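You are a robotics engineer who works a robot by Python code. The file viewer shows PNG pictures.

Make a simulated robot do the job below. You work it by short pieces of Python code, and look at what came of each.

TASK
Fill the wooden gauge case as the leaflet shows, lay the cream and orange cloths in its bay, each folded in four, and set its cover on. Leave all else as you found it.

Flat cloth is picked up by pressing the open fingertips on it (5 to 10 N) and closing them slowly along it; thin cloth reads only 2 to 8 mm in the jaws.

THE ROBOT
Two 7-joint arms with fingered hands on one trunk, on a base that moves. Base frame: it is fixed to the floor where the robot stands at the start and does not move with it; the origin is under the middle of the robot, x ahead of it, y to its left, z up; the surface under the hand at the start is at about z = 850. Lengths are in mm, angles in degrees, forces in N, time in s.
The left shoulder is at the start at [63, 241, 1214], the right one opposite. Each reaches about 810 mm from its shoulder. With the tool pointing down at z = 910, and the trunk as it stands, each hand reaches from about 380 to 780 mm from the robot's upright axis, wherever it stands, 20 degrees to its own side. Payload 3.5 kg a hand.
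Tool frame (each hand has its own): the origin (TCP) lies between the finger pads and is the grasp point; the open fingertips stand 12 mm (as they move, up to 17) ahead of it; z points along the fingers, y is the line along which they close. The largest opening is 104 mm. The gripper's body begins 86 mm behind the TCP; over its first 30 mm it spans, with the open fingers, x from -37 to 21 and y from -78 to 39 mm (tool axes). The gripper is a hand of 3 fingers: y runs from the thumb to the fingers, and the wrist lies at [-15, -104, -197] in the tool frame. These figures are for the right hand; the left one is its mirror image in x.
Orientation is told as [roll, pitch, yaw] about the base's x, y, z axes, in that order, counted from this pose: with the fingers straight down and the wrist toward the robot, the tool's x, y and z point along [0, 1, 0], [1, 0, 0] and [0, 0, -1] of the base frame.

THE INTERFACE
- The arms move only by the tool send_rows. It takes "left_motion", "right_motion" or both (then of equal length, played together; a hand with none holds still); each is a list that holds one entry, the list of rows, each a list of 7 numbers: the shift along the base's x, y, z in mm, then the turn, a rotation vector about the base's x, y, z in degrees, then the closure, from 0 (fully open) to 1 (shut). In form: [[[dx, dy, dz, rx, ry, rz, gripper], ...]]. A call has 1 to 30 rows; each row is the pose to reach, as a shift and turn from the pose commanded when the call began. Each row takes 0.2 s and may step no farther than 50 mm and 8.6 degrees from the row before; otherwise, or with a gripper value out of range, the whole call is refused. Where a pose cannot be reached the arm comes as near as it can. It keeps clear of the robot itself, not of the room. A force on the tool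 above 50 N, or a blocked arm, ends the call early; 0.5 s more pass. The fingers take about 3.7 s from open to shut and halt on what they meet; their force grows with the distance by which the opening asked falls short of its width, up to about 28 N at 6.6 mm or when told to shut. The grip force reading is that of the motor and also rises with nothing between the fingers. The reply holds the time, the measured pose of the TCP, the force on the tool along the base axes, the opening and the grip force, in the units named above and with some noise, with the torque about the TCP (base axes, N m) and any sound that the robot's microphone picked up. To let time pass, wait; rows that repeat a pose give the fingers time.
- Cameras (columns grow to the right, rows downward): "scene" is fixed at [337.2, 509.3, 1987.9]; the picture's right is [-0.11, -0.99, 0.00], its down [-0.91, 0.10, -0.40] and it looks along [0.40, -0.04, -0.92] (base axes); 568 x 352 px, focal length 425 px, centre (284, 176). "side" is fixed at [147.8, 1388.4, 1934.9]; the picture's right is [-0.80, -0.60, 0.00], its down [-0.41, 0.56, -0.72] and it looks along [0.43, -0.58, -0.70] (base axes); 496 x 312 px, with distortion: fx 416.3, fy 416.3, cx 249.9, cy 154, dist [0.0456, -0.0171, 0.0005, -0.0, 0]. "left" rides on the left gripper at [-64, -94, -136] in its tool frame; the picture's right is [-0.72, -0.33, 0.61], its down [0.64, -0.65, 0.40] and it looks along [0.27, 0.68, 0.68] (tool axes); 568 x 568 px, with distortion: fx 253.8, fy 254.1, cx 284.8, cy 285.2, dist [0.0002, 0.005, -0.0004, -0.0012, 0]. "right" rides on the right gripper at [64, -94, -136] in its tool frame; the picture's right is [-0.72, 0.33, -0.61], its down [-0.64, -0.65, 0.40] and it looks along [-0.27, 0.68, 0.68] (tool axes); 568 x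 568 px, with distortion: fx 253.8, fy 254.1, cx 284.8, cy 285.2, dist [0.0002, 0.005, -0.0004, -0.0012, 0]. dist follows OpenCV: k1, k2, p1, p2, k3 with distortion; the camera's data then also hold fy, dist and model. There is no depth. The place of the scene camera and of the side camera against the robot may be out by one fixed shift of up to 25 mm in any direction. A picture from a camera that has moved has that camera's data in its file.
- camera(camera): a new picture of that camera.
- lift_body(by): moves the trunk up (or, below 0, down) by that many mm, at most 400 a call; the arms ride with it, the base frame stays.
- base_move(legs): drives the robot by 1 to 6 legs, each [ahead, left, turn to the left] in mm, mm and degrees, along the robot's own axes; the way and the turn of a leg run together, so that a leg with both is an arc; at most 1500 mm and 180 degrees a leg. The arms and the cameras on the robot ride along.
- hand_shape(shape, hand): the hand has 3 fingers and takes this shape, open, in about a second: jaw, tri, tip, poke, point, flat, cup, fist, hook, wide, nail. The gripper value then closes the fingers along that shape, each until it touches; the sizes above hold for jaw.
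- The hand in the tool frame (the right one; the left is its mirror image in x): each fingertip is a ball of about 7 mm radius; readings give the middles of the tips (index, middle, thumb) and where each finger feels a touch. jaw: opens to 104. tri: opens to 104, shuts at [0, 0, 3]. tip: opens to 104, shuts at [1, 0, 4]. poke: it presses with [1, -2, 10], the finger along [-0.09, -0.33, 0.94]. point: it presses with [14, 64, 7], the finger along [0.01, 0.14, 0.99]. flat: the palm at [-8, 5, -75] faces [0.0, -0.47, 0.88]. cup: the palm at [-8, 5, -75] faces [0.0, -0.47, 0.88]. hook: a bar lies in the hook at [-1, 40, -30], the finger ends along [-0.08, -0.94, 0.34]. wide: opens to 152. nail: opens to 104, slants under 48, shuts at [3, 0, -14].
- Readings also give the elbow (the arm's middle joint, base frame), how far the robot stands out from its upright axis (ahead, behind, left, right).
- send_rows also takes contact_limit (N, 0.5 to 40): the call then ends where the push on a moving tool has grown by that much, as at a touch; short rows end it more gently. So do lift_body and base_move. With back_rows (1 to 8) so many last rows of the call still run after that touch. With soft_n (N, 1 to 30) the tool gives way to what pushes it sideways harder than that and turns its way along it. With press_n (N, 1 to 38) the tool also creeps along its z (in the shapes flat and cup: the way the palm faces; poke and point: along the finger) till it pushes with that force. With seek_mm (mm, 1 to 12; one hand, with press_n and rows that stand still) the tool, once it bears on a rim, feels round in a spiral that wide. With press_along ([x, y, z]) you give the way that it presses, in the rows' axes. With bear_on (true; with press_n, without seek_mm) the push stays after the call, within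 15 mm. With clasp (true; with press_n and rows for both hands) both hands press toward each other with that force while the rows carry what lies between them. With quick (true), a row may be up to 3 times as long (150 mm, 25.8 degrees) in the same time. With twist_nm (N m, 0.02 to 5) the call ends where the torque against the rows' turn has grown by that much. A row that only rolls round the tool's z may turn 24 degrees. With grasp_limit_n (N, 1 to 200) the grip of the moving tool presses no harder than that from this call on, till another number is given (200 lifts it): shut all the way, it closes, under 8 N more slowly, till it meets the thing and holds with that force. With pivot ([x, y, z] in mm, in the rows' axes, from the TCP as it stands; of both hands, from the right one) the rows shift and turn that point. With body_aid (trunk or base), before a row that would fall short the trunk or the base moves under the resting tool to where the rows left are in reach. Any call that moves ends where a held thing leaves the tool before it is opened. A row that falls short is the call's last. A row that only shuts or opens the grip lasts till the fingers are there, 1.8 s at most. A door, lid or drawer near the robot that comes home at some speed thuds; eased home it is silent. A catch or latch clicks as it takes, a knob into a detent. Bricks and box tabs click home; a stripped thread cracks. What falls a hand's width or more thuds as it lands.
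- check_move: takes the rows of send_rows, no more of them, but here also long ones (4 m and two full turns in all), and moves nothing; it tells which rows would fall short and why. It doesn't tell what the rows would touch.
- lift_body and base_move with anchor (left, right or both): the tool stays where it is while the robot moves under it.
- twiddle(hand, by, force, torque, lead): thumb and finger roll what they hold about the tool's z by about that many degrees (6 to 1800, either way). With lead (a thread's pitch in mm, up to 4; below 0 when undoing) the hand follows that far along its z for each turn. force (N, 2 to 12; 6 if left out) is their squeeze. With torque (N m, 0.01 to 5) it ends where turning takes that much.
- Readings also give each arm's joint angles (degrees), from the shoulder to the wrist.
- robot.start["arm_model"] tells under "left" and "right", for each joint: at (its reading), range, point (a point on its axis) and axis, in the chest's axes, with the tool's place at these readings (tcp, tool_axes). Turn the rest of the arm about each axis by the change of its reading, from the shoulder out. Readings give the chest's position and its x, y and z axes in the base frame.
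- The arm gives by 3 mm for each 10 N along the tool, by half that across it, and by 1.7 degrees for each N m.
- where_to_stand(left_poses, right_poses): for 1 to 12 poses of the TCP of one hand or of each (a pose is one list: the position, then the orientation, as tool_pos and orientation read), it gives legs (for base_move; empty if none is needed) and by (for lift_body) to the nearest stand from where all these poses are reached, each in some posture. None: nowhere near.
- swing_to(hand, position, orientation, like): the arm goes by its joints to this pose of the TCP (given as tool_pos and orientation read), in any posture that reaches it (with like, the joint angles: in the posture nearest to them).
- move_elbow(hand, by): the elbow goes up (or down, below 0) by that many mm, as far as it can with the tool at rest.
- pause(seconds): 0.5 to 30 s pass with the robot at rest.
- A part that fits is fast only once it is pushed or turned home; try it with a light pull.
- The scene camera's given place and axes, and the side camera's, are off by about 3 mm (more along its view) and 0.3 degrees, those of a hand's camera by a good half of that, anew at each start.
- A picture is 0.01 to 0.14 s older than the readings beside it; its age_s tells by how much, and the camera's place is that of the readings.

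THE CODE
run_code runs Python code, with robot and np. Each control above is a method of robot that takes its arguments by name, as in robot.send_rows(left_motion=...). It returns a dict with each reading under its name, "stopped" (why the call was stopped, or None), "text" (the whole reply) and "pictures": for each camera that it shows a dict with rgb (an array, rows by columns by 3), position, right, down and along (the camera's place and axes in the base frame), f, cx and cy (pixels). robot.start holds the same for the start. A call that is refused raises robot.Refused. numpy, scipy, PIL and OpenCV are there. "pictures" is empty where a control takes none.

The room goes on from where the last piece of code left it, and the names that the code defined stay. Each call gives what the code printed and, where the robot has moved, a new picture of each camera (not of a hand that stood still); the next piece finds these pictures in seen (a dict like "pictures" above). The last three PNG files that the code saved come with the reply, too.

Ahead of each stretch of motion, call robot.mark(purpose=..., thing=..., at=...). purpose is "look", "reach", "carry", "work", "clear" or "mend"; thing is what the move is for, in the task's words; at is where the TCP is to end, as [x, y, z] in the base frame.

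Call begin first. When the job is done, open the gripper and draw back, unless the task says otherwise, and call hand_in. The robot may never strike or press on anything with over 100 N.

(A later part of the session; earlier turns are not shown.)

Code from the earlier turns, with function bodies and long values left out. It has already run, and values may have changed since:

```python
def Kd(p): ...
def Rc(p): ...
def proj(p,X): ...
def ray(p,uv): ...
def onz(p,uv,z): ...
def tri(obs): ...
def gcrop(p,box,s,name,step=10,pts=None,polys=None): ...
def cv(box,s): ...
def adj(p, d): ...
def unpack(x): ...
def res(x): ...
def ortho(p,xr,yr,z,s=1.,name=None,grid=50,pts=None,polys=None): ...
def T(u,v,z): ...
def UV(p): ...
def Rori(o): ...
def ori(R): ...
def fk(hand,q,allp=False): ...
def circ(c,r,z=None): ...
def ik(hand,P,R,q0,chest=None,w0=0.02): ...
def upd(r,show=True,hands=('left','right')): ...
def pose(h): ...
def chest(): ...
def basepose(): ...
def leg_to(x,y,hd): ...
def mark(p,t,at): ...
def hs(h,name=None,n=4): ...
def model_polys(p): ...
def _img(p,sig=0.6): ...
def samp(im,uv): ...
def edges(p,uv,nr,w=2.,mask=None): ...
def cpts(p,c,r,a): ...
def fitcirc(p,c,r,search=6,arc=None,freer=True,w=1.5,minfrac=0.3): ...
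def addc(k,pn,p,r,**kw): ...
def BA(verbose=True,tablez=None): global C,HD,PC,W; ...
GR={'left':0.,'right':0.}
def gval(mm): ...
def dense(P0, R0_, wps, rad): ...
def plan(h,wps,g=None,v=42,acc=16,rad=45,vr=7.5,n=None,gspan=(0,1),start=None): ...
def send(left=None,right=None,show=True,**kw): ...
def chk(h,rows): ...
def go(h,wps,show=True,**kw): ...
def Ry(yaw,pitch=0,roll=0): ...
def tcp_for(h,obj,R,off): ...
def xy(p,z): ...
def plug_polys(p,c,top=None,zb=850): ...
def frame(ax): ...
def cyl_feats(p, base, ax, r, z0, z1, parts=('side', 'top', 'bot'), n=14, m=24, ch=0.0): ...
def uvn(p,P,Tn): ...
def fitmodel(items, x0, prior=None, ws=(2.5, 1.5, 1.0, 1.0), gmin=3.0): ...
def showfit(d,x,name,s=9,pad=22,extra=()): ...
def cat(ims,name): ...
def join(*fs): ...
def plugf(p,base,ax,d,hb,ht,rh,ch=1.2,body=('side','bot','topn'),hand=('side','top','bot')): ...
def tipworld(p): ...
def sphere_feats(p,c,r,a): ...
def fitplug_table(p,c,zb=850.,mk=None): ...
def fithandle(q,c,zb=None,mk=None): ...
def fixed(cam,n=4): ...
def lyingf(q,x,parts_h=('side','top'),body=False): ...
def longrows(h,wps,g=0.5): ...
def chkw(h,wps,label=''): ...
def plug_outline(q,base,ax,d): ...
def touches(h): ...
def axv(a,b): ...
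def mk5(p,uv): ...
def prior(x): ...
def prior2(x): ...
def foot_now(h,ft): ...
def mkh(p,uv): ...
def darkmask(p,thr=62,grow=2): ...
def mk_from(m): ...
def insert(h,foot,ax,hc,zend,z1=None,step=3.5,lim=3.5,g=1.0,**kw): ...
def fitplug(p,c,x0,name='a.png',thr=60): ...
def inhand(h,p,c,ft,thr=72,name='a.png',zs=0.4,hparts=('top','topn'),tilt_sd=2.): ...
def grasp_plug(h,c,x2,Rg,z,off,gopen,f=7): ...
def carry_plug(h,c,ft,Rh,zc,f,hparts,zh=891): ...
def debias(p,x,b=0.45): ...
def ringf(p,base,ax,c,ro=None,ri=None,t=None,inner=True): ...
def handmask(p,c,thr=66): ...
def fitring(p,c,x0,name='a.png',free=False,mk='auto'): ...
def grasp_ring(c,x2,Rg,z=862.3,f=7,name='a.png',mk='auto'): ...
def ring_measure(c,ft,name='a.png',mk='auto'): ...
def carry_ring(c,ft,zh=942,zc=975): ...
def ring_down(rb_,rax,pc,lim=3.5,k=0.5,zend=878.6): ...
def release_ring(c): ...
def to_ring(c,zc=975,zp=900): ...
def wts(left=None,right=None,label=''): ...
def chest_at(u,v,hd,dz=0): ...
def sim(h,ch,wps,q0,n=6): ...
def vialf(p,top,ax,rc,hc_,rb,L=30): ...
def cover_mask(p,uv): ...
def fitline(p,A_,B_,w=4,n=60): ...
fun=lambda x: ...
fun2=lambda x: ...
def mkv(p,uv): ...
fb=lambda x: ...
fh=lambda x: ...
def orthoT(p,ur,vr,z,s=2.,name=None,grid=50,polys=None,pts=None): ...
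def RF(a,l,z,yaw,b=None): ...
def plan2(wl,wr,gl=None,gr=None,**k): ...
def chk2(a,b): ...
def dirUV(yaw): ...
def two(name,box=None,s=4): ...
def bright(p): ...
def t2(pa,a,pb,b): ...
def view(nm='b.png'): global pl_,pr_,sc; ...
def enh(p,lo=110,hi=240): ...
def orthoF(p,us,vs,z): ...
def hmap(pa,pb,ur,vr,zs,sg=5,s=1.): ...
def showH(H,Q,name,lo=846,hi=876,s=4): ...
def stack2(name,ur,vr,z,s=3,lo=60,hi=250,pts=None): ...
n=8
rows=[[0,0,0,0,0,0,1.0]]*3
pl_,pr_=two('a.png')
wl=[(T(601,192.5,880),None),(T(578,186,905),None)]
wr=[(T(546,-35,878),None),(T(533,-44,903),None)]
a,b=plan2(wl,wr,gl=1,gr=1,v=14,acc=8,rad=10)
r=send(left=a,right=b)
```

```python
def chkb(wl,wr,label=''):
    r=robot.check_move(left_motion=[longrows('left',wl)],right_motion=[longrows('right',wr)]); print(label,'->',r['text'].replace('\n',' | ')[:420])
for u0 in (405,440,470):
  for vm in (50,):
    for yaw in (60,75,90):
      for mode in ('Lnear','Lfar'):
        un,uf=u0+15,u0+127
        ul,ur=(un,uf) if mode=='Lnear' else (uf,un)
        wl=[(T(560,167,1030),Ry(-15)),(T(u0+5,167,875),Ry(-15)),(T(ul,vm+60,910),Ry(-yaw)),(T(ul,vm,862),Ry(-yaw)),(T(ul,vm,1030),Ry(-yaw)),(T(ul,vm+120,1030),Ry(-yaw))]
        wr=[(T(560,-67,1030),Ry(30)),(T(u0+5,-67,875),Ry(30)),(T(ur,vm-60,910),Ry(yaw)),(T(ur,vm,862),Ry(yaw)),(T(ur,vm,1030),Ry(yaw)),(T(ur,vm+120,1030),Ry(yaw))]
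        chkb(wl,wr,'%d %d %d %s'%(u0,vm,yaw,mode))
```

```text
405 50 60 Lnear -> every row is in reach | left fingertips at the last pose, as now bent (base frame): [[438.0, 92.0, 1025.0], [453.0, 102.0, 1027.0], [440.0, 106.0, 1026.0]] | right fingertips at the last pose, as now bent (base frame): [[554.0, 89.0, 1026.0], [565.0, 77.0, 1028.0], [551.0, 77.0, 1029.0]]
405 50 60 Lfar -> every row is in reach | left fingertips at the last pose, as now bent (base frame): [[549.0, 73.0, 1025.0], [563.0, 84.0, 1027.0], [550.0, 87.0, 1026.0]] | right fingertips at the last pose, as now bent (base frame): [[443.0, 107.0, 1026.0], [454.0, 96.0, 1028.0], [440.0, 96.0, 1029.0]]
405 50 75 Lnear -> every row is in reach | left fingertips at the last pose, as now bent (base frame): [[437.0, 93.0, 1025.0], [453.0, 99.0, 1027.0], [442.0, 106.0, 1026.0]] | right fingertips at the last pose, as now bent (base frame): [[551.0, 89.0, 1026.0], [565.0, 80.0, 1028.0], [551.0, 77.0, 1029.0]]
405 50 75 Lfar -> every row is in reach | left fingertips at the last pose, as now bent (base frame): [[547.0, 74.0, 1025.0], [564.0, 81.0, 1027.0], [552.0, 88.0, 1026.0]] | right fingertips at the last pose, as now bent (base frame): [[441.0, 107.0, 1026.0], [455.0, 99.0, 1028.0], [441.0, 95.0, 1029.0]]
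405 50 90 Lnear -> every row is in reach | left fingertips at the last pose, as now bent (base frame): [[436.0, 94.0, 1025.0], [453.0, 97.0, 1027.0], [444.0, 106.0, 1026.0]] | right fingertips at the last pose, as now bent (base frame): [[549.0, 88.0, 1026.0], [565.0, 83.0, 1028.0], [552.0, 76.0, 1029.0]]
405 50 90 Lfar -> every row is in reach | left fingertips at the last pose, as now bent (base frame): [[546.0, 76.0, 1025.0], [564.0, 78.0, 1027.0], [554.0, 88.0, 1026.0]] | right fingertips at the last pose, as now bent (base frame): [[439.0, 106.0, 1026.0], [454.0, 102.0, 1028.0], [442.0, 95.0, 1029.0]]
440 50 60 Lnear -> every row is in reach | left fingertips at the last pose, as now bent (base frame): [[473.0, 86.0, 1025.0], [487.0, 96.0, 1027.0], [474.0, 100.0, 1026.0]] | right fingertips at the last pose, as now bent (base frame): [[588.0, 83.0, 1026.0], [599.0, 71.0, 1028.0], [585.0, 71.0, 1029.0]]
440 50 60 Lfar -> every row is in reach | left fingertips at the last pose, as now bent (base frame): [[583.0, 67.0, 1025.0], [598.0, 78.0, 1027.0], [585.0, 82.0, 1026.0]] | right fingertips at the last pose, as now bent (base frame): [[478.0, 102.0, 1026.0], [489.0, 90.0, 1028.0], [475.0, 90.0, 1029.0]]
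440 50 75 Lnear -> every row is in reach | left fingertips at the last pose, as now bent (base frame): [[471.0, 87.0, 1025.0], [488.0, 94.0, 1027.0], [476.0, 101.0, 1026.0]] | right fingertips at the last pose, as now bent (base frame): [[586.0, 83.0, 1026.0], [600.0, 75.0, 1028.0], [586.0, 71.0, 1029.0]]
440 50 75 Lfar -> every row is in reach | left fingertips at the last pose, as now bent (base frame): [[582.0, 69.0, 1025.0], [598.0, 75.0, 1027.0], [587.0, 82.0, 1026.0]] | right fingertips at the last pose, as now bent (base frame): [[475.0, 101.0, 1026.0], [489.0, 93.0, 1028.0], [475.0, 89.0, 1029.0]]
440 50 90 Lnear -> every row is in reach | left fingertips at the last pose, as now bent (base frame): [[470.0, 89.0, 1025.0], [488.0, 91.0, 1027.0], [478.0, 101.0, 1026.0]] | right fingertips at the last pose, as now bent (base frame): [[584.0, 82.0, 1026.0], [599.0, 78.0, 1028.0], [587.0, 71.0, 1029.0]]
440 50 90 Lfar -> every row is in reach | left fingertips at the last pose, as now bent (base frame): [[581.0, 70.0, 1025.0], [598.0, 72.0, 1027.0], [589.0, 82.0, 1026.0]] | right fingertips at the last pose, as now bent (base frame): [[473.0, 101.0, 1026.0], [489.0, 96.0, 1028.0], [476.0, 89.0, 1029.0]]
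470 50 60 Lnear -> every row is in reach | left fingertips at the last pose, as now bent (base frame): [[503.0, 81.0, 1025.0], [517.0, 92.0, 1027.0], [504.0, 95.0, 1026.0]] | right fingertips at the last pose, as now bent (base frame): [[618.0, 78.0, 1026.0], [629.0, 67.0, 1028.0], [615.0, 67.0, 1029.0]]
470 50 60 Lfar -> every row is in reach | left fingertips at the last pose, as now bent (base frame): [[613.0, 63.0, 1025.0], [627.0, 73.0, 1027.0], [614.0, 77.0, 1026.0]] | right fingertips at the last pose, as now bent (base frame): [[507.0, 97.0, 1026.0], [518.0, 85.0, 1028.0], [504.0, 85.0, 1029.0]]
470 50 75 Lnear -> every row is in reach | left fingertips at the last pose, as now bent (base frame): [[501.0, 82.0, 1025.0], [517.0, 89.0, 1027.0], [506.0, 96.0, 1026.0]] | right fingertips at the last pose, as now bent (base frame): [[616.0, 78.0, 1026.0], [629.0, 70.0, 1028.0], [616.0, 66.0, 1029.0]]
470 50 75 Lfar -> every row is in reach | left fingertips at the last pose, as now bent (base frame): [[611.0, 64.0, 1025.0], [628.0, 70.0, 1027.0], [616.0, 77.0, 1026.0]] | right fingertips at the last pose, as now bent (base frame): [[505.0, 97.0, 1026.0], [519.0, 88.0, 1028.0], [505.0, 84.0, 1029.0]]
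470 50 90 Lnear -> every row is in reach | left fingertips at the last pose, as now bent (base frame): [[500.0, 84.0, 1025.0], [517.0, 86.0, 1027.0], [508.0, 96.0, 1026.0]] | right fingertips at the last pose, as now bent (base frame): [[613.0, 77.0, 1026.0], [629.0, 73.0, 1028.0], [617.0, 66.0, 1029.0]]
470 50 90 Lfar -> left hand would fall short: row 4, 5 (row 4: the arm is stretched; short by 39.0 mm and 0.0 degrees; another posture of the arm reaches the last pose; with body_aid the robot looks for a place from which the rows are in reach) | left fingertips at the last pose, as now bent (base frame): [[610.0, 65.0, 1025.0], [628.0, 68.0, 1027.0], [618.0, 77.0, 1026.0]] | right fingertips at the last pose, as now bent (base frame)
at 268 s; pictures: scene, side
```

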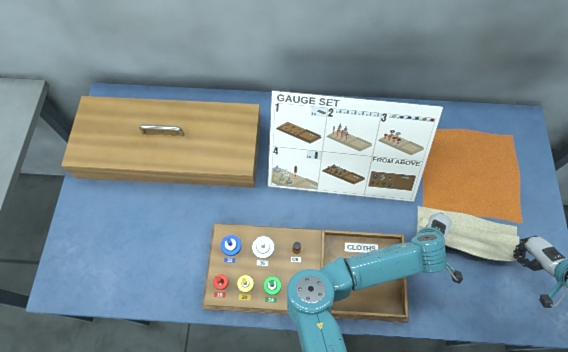

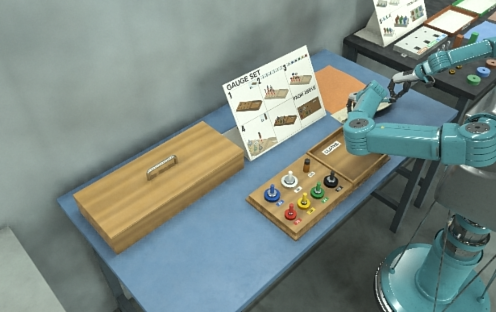

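```python
RL=Ry(-15,-3); RR=Ry(28,-3)
wl=[(T(565,177,960),None),(T(555,166,1022),RL)]; wr=[(T(540,-56,960),None),(T(555,-69,1020),RR)]
a,b=plan2(wl,wr,gl=1,gr=1,v=22,acc=8,rad=30); chk2(a,b)
r=send(left=a,right=b)
view()
```

```text
check 8 every row is in reach | []
t=269.6 stop=None
 left pos [ 575.3   72.4 1021.8] uv [ 555.6  165.9 1021.8] ori [  0.2  -2.8 -24.5] F [0.2 0.4 0.7] M [-0.06, 0.09, -0.06] gap 0.0 gf 20.2 elbow [ 461.  410. 1182.] q [ 89.7  17.7 -82.  101.8  47.6 -81.9  68.3]
 right pos [ 536.9 -159.5 1020.7] uv [ 555.8  -69.2 1020.7] ori [-0.1 -3.2 18.5] F [-0.2  0.7 -0.4] M [-0.04, -0.04, -0.05] gap 1.0 gf 20.2 elbow [ 197. -361. 1204.] q [ 92.1  63.9 -84.8 111.9  72.6 -54.4  25. ]
 | left joints allow a turn about the tool's z of: [130.0, -110.0] ; right joints allow a turn about the tool's z of: [170.0, -170.0]
at 271 s; pictures: scene, right, left, side, b.png, a.png
```

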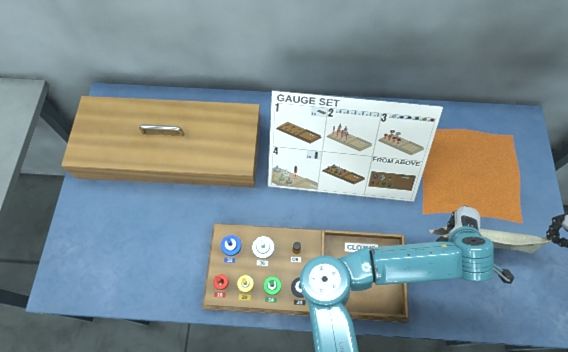

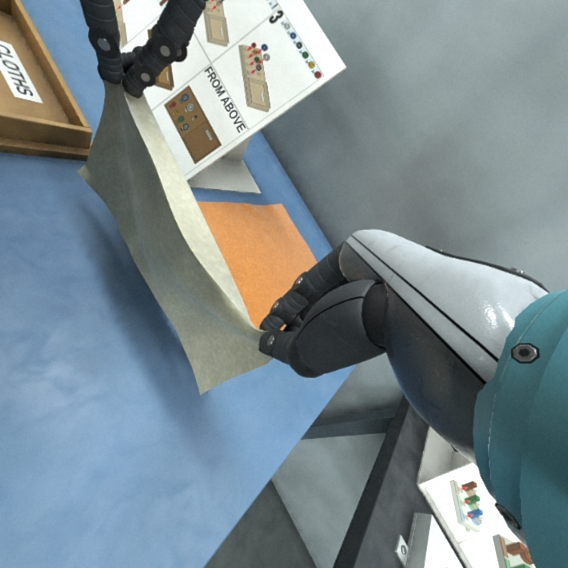

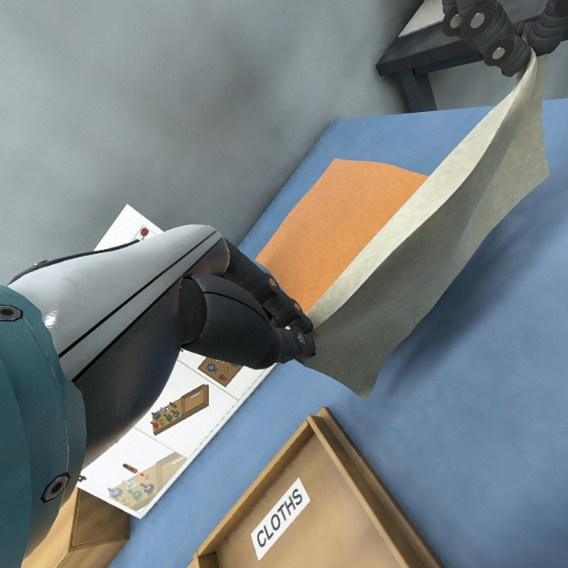

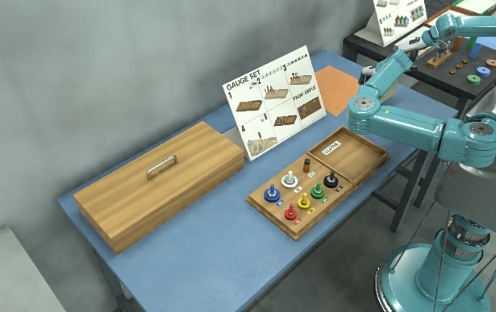

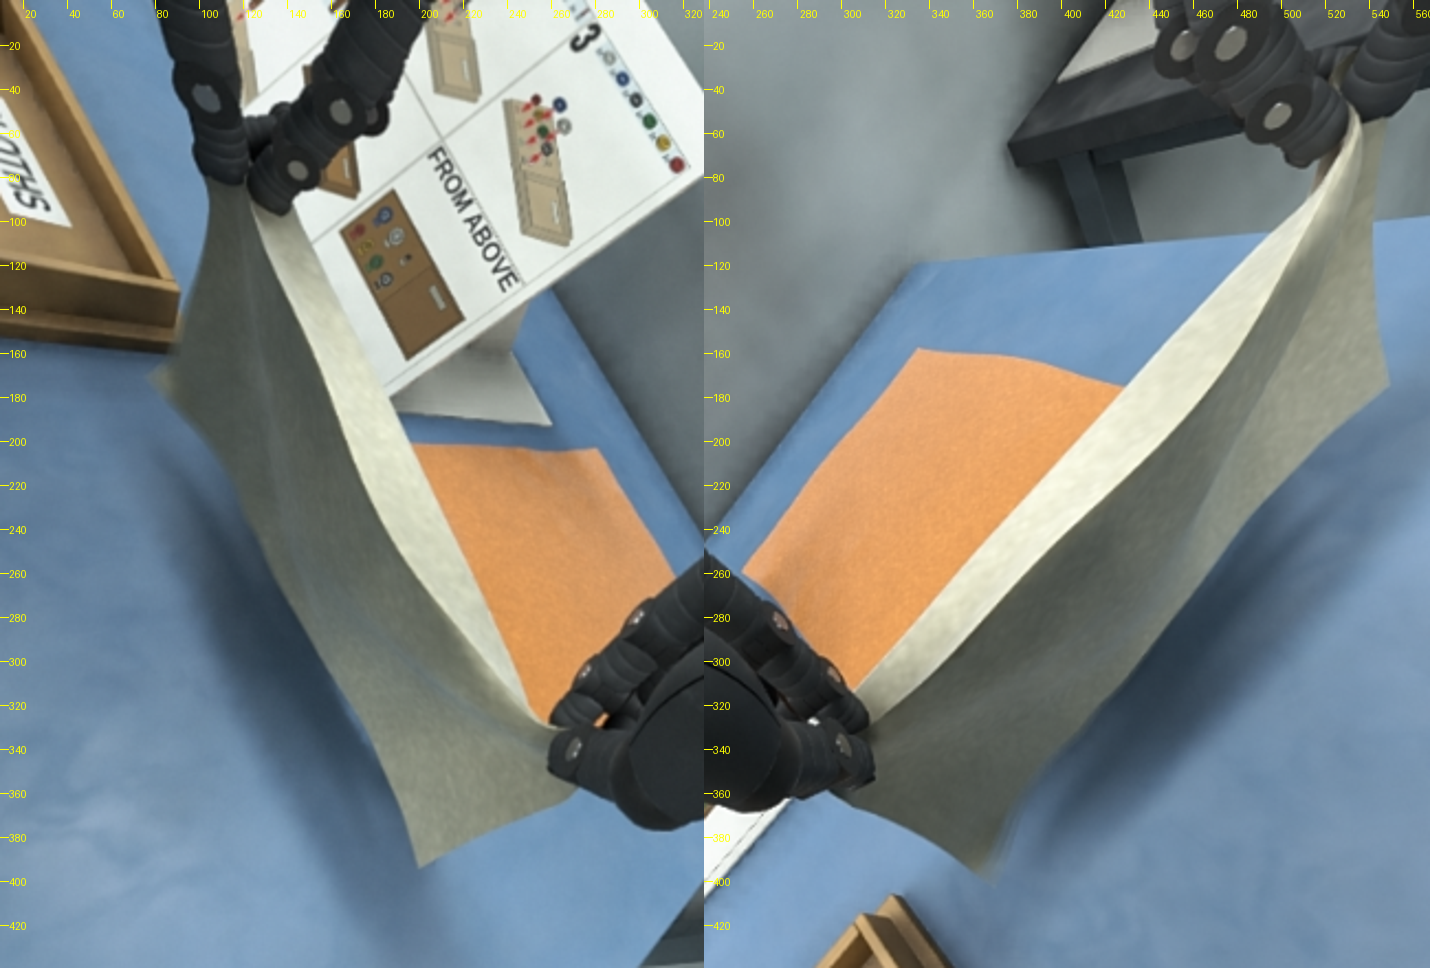

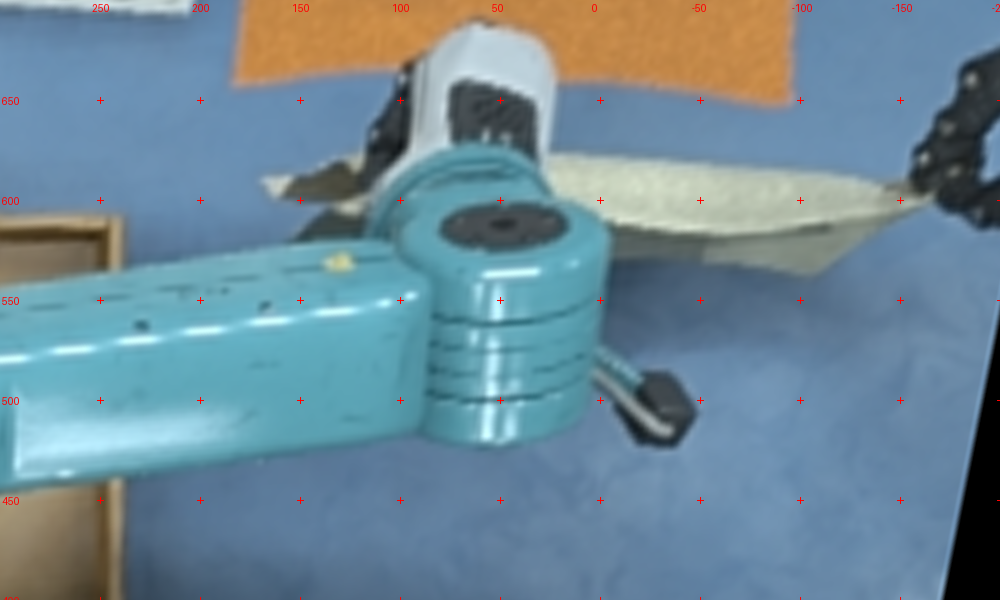

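```python
sd=fixed('side',8); sc=fixed('scene',8); pl_=hs('left'); pr_=hs('right')
cat([gcrop(sd,(330,50,430,150),7,None,10),gcrop(sc,(415,200,568,280),7,None,10)],'a.png')
X,e=tri([(pl_,(549,174)),(pr_,(200,393))]); print(UV(X),e)
X,e=tri([(pl_,(366,400)),(pr_,(78,171))]); print(UV(X),e)
cat([gcrop(enh(pr_,30,200),(50,70,280,410),3,None,20),gcrop(enh(pl_,30,200),(290,40,568,410),3,None,20)],'b.png')
```

```text
[552.4 -84.4 887.9] [array([0.5, 0.2]), array([ 0.4, -0.2])]
[546.6 189.6 886.6] [array([0., 0.]), array([ 0., -0.])]
at 271 s; pictures: a.png, b.png
```

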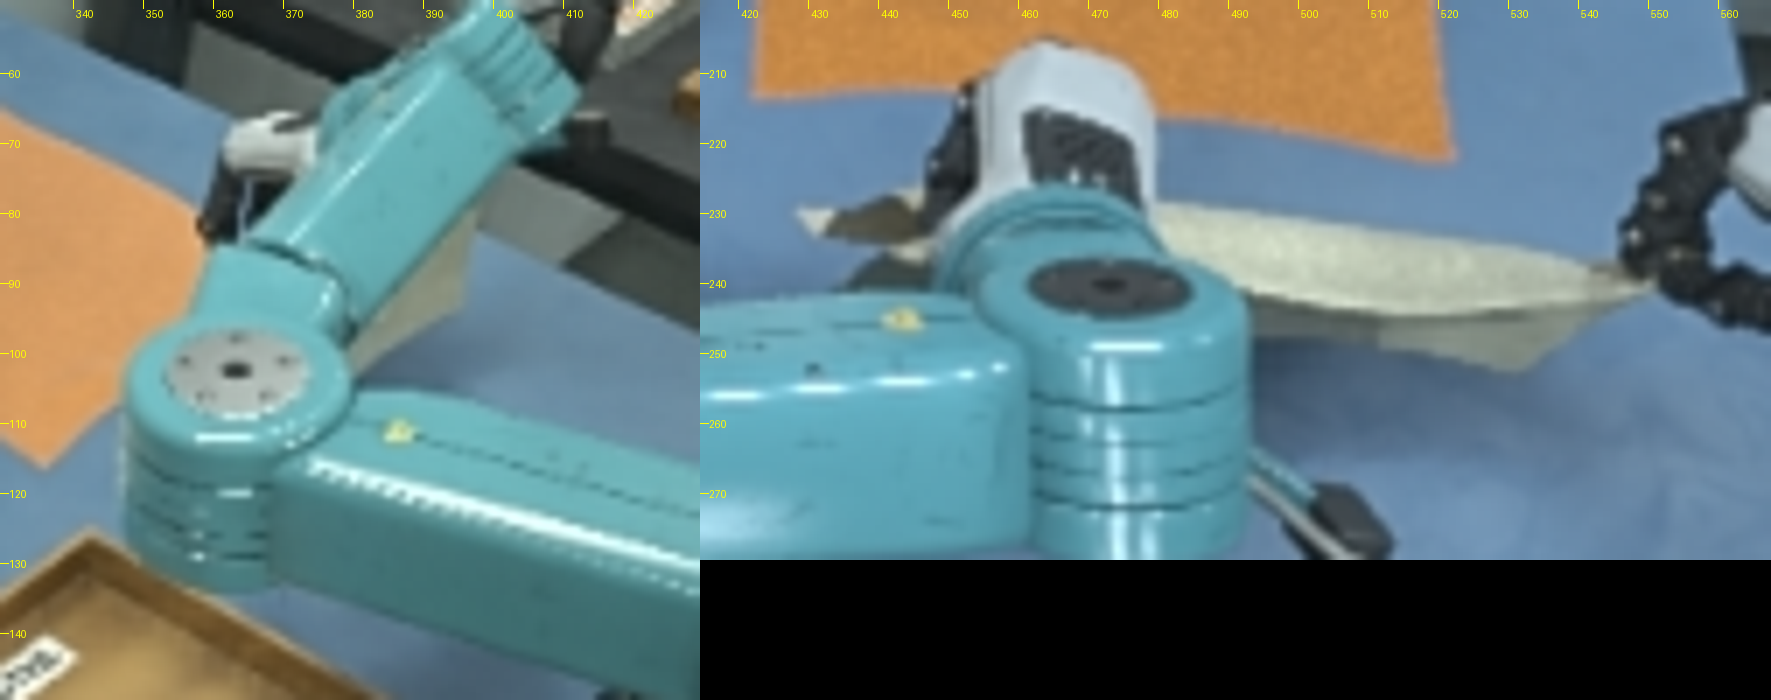

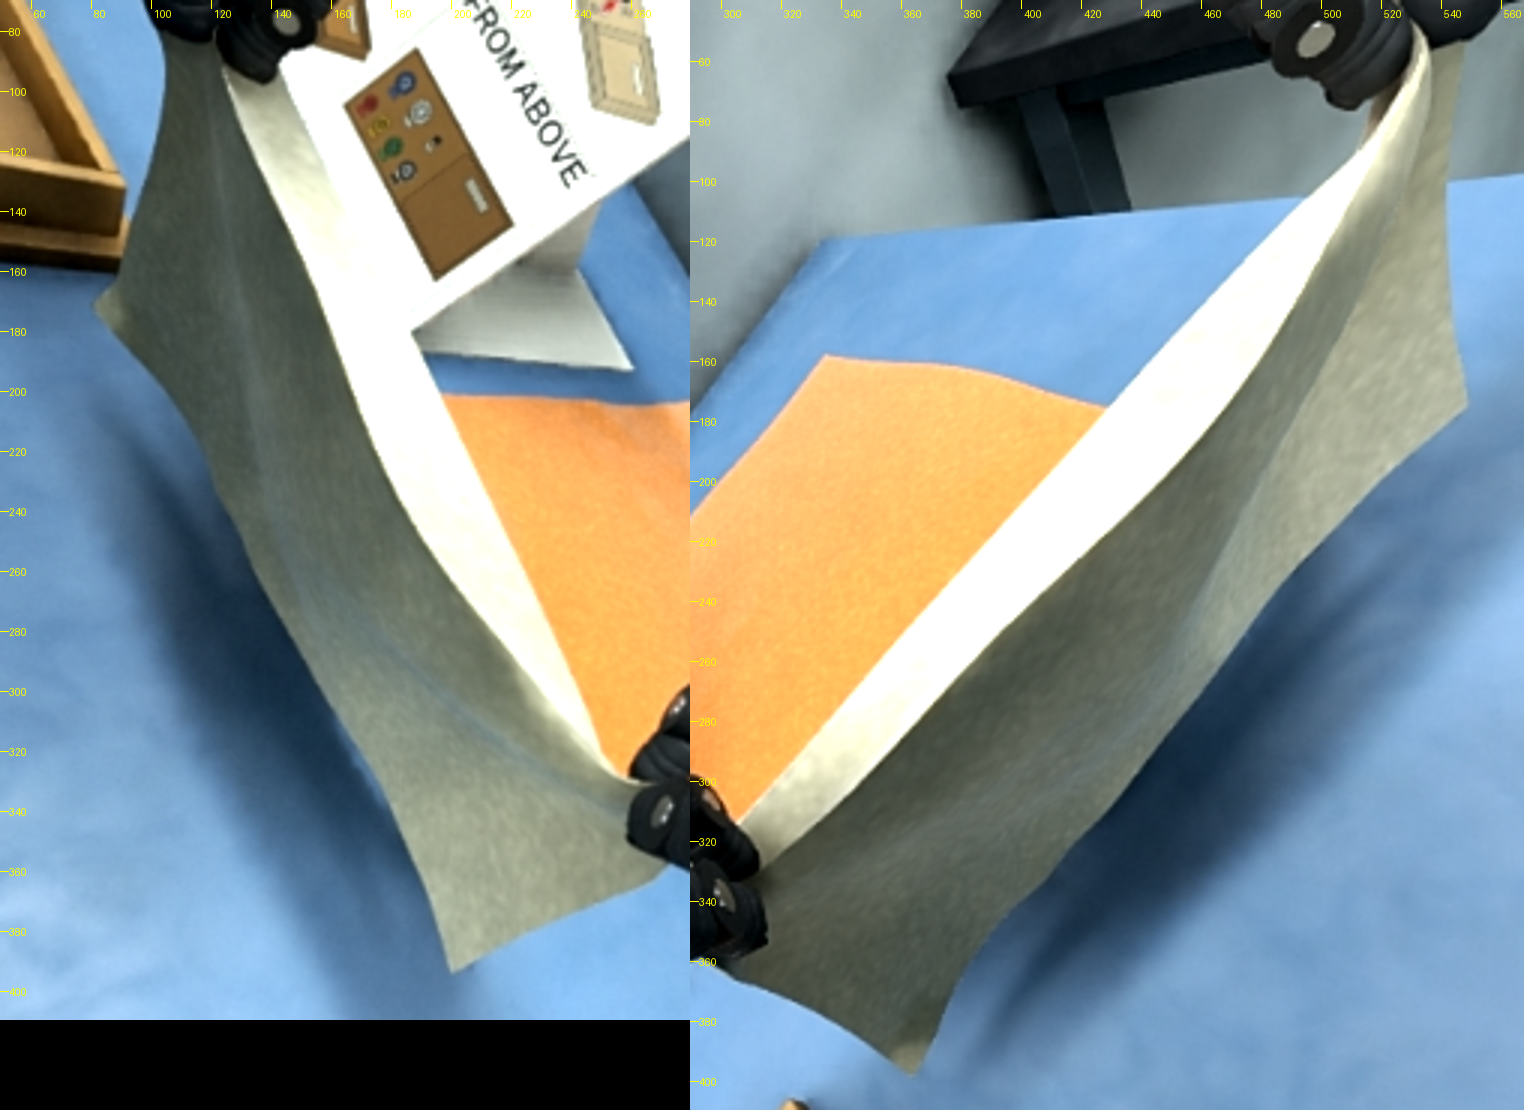

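```python
mark('carry','cream cloth, folded in half',T(410,168,869))
wl=[(T(560,168,996),None),(T(440,168,884),None),(T(410,168,869),None)]
wr=[(T(560,-71,996),None),(T(440,-71,884),None),(T(410,-71,869),None)]
a,b=plan2(wl,wr,gl=1,gr=1,v=18,acc=8,rad=20); chk2(a,b)
r=send(left=a,right=b)
def view(nm='b.png',ur=(350,680),vr=(-150,250),z=852):
    global pl_,pr_,sc
    pl_=hs('left'); pr_=hs('right')
    cat([gcrop(pr_,(10,0,330,440),2.2,None,20),gcrop(pl_,(238,0,538+30,440),2.2,None,20)],nm)
    sc=fixed('scene'); orthoT(enh(sc,40,240),ur,vr,z,2.5,'a.png')
view()
stack2('c.png',(380,600),(-120,220),852,3.2)
```

```text
check 15 every row is in reach | []
t=274.7 stop=None
 left pos [431.7  98.1 869. ] uv [409.7 167.6 869. ] ori [  0.3  -2.9 -24.6] F [ 0.9 -0.4  1.1] M [0.01, 0.21, -0.08] gap 0.0 gf 20.5 elbow [ 431.  420. 1083.] q [ 70.9  18.6 -99.9 122.2  19.8 -89.7  91.5]
 right pos [ 391.8 -137.   868.1] uv [409.  -70.8 868.1] ori [ 0.1 -2.9 18.4] F [ 0.3  1.3 -0.1] M [0.0, -0.02, -0.05] gap 1.0 gf 20.2 elbow [ 112. -378. 1164.] q [ 63.6  77.7 -92.3 134.1  26.7 -41.2  53.5]
 | left joints allow a turn about the tool's z of: [70.0, -80.0] ; right joints allow a turn about the tool's z of: [110.0, -20.0]
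at 275 s; pictures: scene, right, left, side, b.png, a.png, c.png
```

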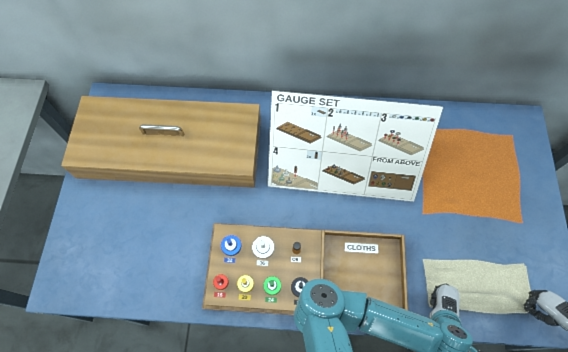

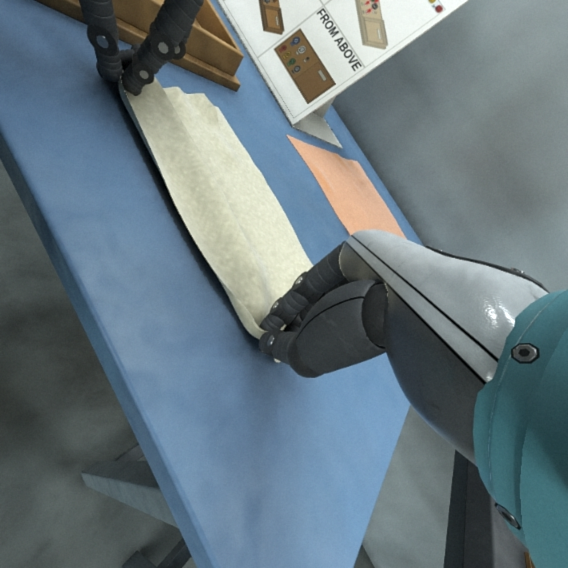

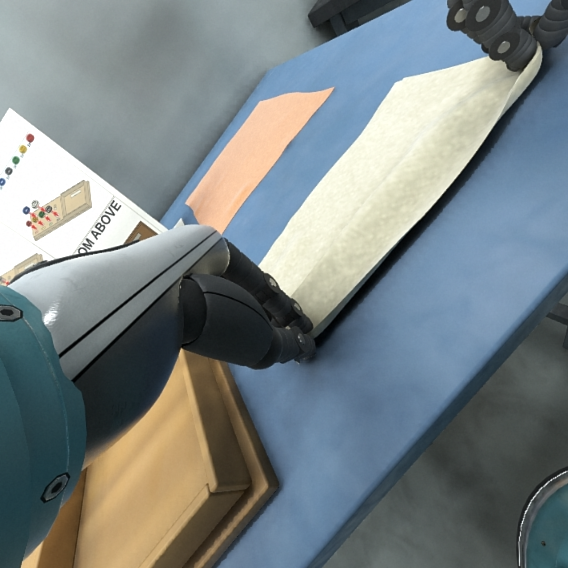

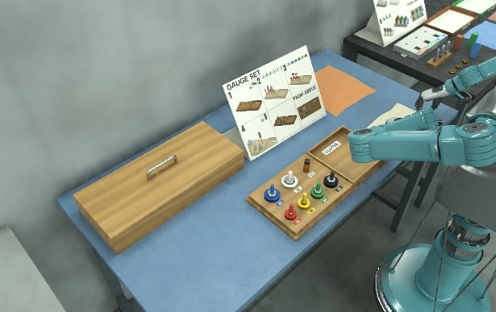

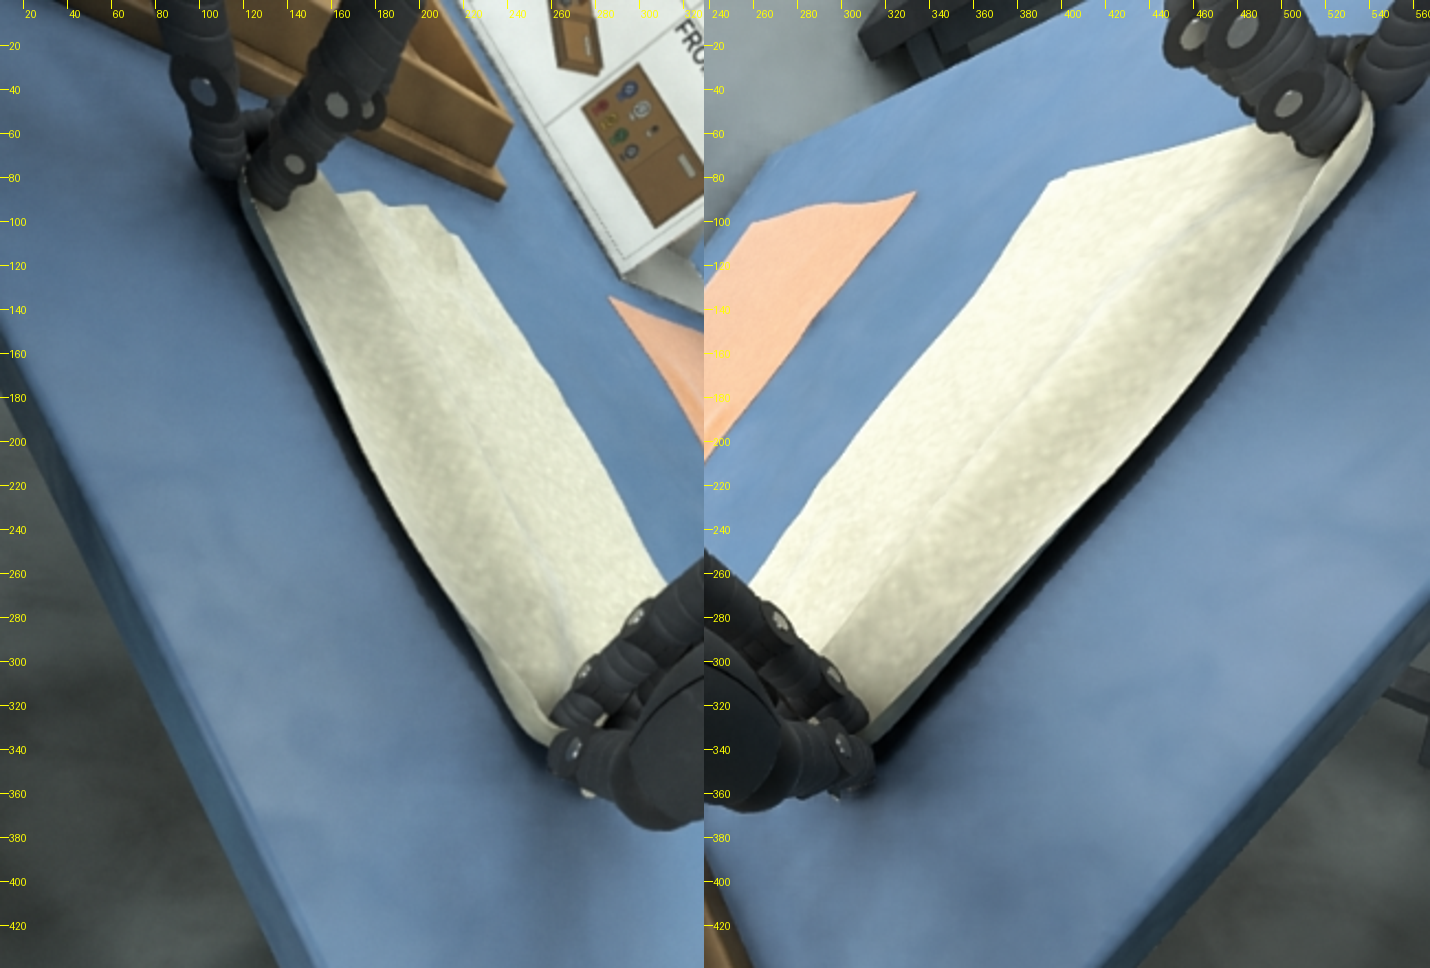

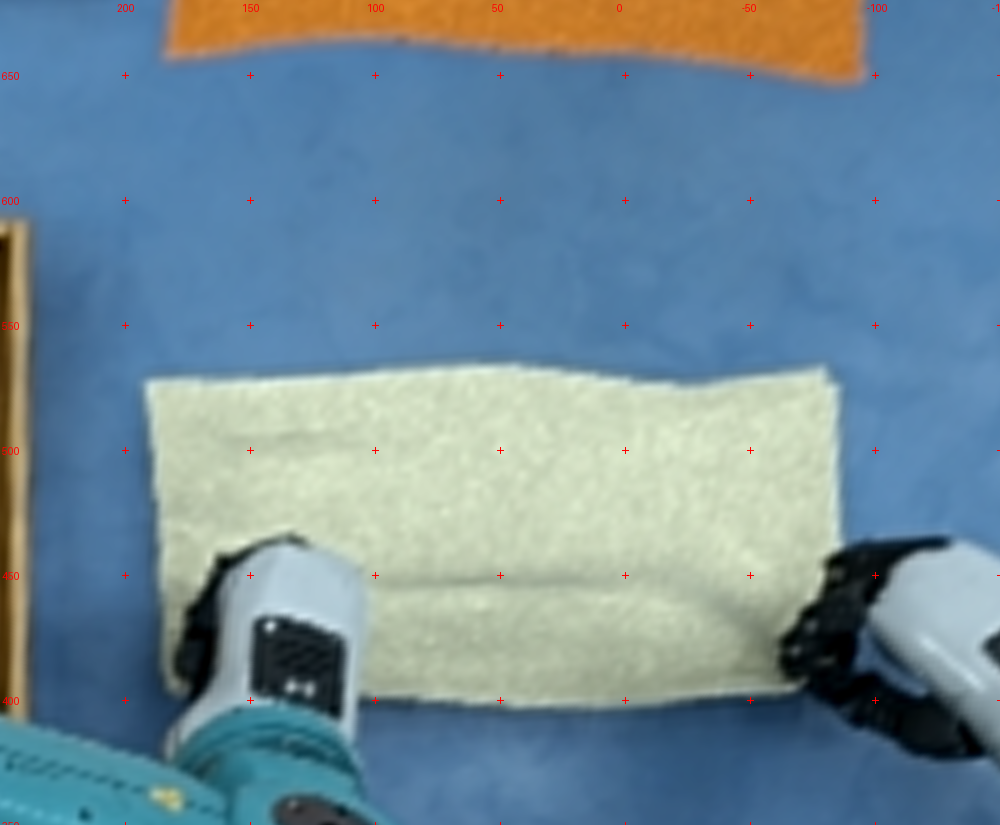

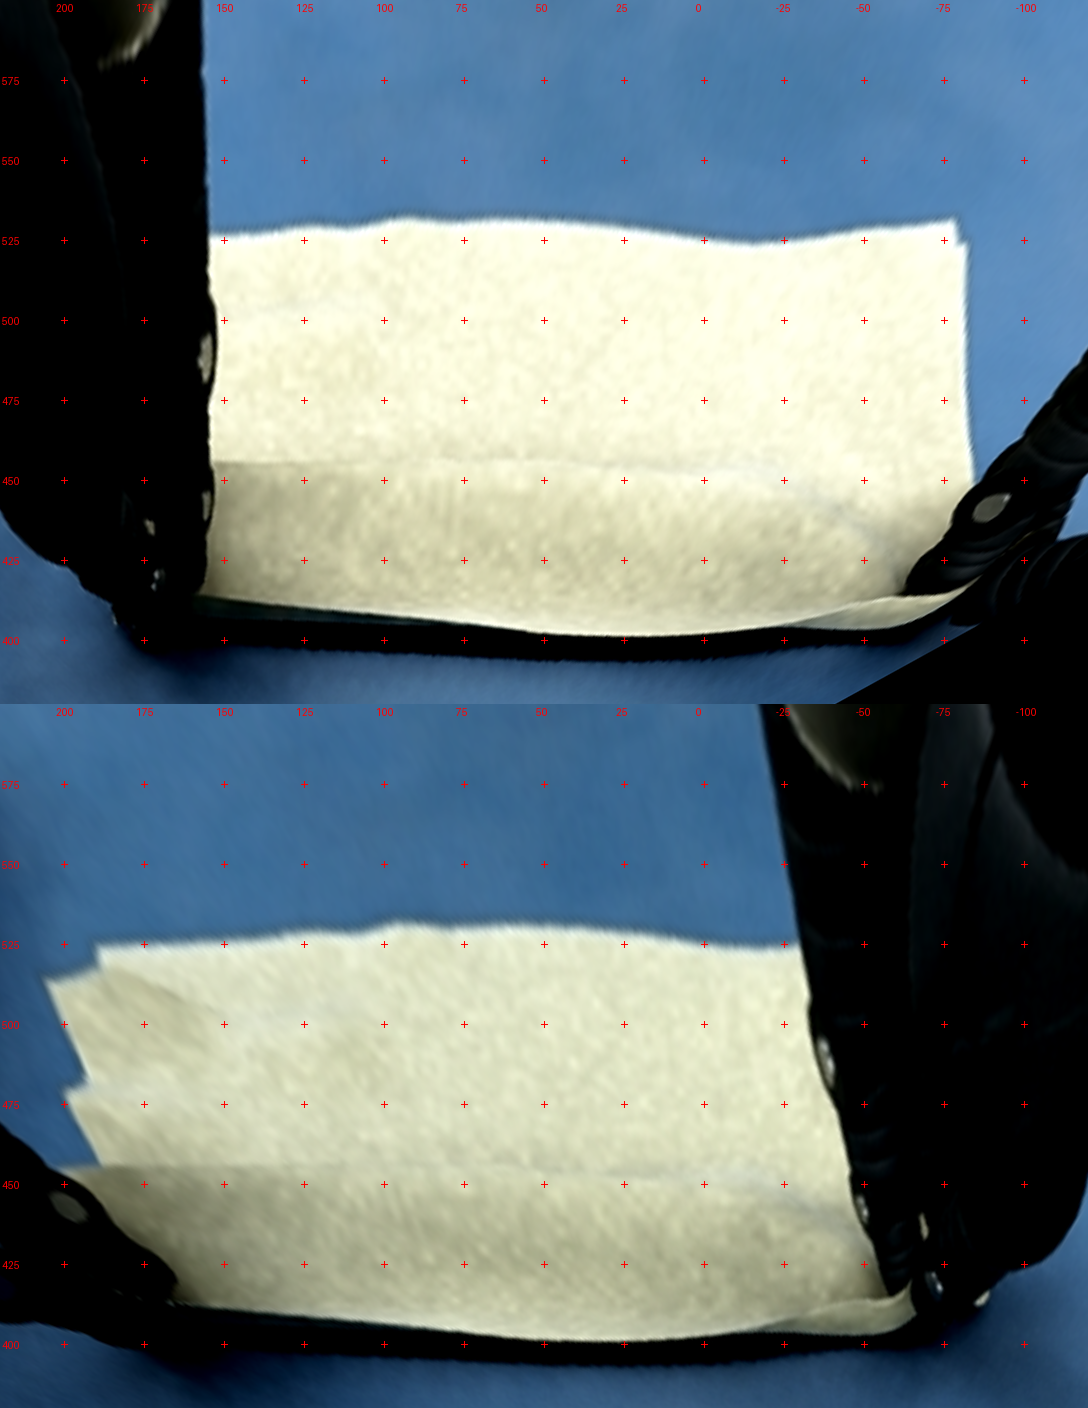

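```python
mark('clear','cream cloth, folded in half',T(406,168,905))
g=gval(16)
d=T(-5,0,-2)
a=[[*map(float,d*f),0,0,0,g] for f in (0.5,1,1,1)]
r=send(left=a,right=a,show=False)
mark('reach','cream cloth, middle of the strip',T(418,52,862))
RL=Ry(-90,-3); RR=Ry(90,-3)
pL=UV(pose('left')[0]); pR=UV(pose('right')[0])
wl=[(T(pL[0],pL[1],900),None),(T(418,90,915),Ry(-70,-3)),(T(418,54,892),RL)]
wr=[(T(pR[0]+12,pR[1],900),None),(T(500,10,915),Ry(75,-3)),(T(514,50,892),RR)]
a,b=plan2(wl,wr,gl=gval(36),gr=gval(36),v=30,acc=12,rad=20,gspan=(0.15,0.7)); chk2(a,b)
r=send(left=a,right=b)
def view2(ur=(370,570),vr=(-120,220),z=852,s=3.2):
    global pl_,pr_,sc
    pl_=hs('left'); pr_=hs('right'); sc=fixed('scene')
    stack2('c.png',ur,vr,z,s,40,255)
view2()
```

```text
check 14 every row is in reach | []
t=279.0 stop=None
 left pos [421.3 -15.5 892.1] uv [418.1  53.9 892.1] ori [  0.   -3.1 -99.6] F [-0.1  1.   0.8] M [-0.03, -0.03, 0.04] gap 36.0 gf 0.1 elbow [ 457.  362. 1169.] q [  89.3    8.3 -106.6   93.2   85.   -33.    -5.5]
 right pos [515.9 -34.6 892.3] uv [514.6  50.6 892.3] ori [-0.2 -3.4 80.6] F [-0.4 -0.2  0. ] M [0.01, -0.06, -0.03] gap 33.7 gf 0.0 elbow [ 281. -298. 1144.] q [ 79.2  42.4 -89.3  88.9 110.7 -51.6 -57.2]
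 | left joints allow a turn about the tool's z of: [80.0, 0.0] ; right joints allow a turn about the tool's z of: [30.0, -130.0]
at 279 s; pictures: scene, right, left, side, c.png
```

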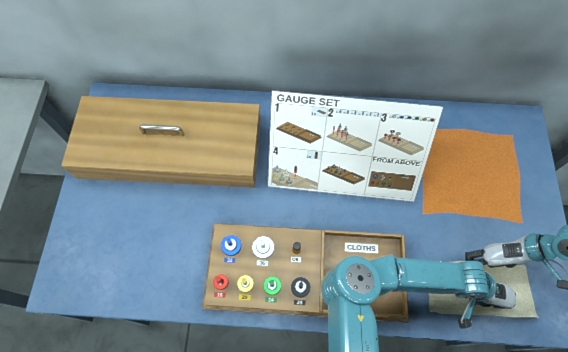

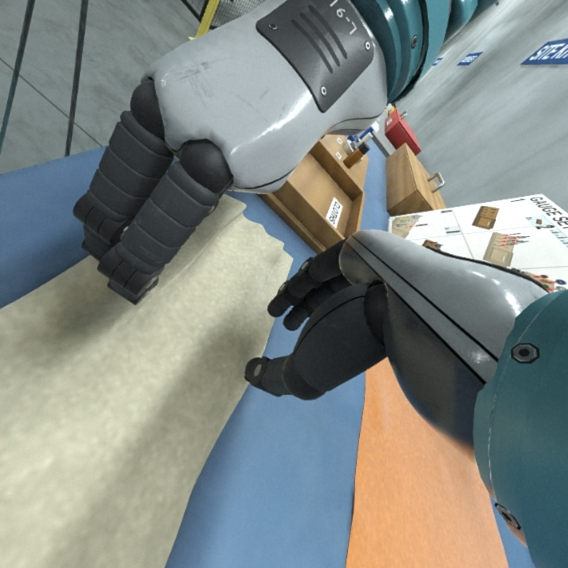

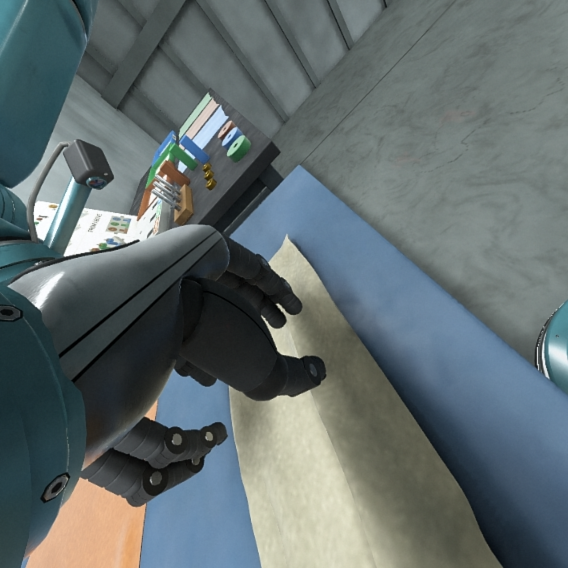

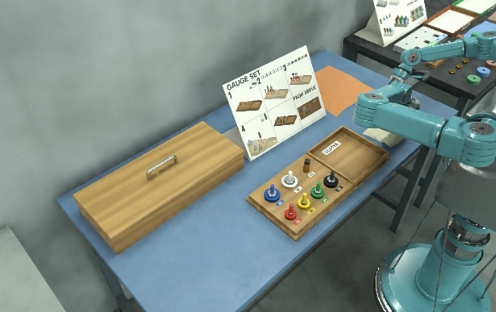

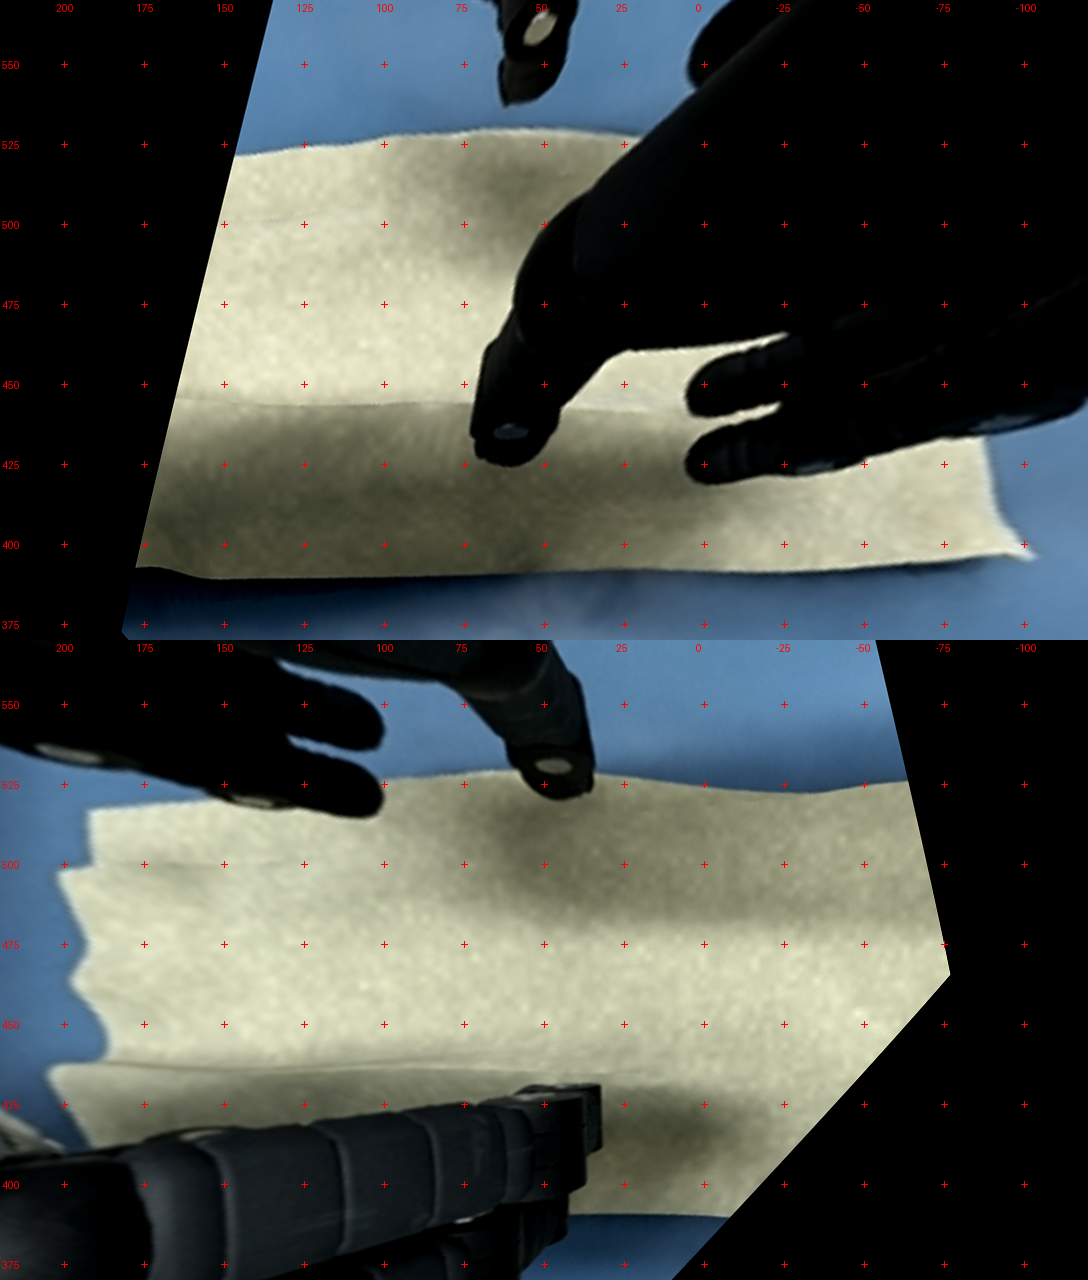

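```python
orthoT(enh(sc,40,240),(350,600),(-150,250),852,2.5,'a.png',grid=25)
cat([gcrop(enh(pr_,60,230),(180,170,320,320),6,None,10),gcrop(enh(pl_,40,220),(240,210,380,360),6,None,10)],'b.png')
```

```text
at 279 s; pictures: a.png, b.png
```

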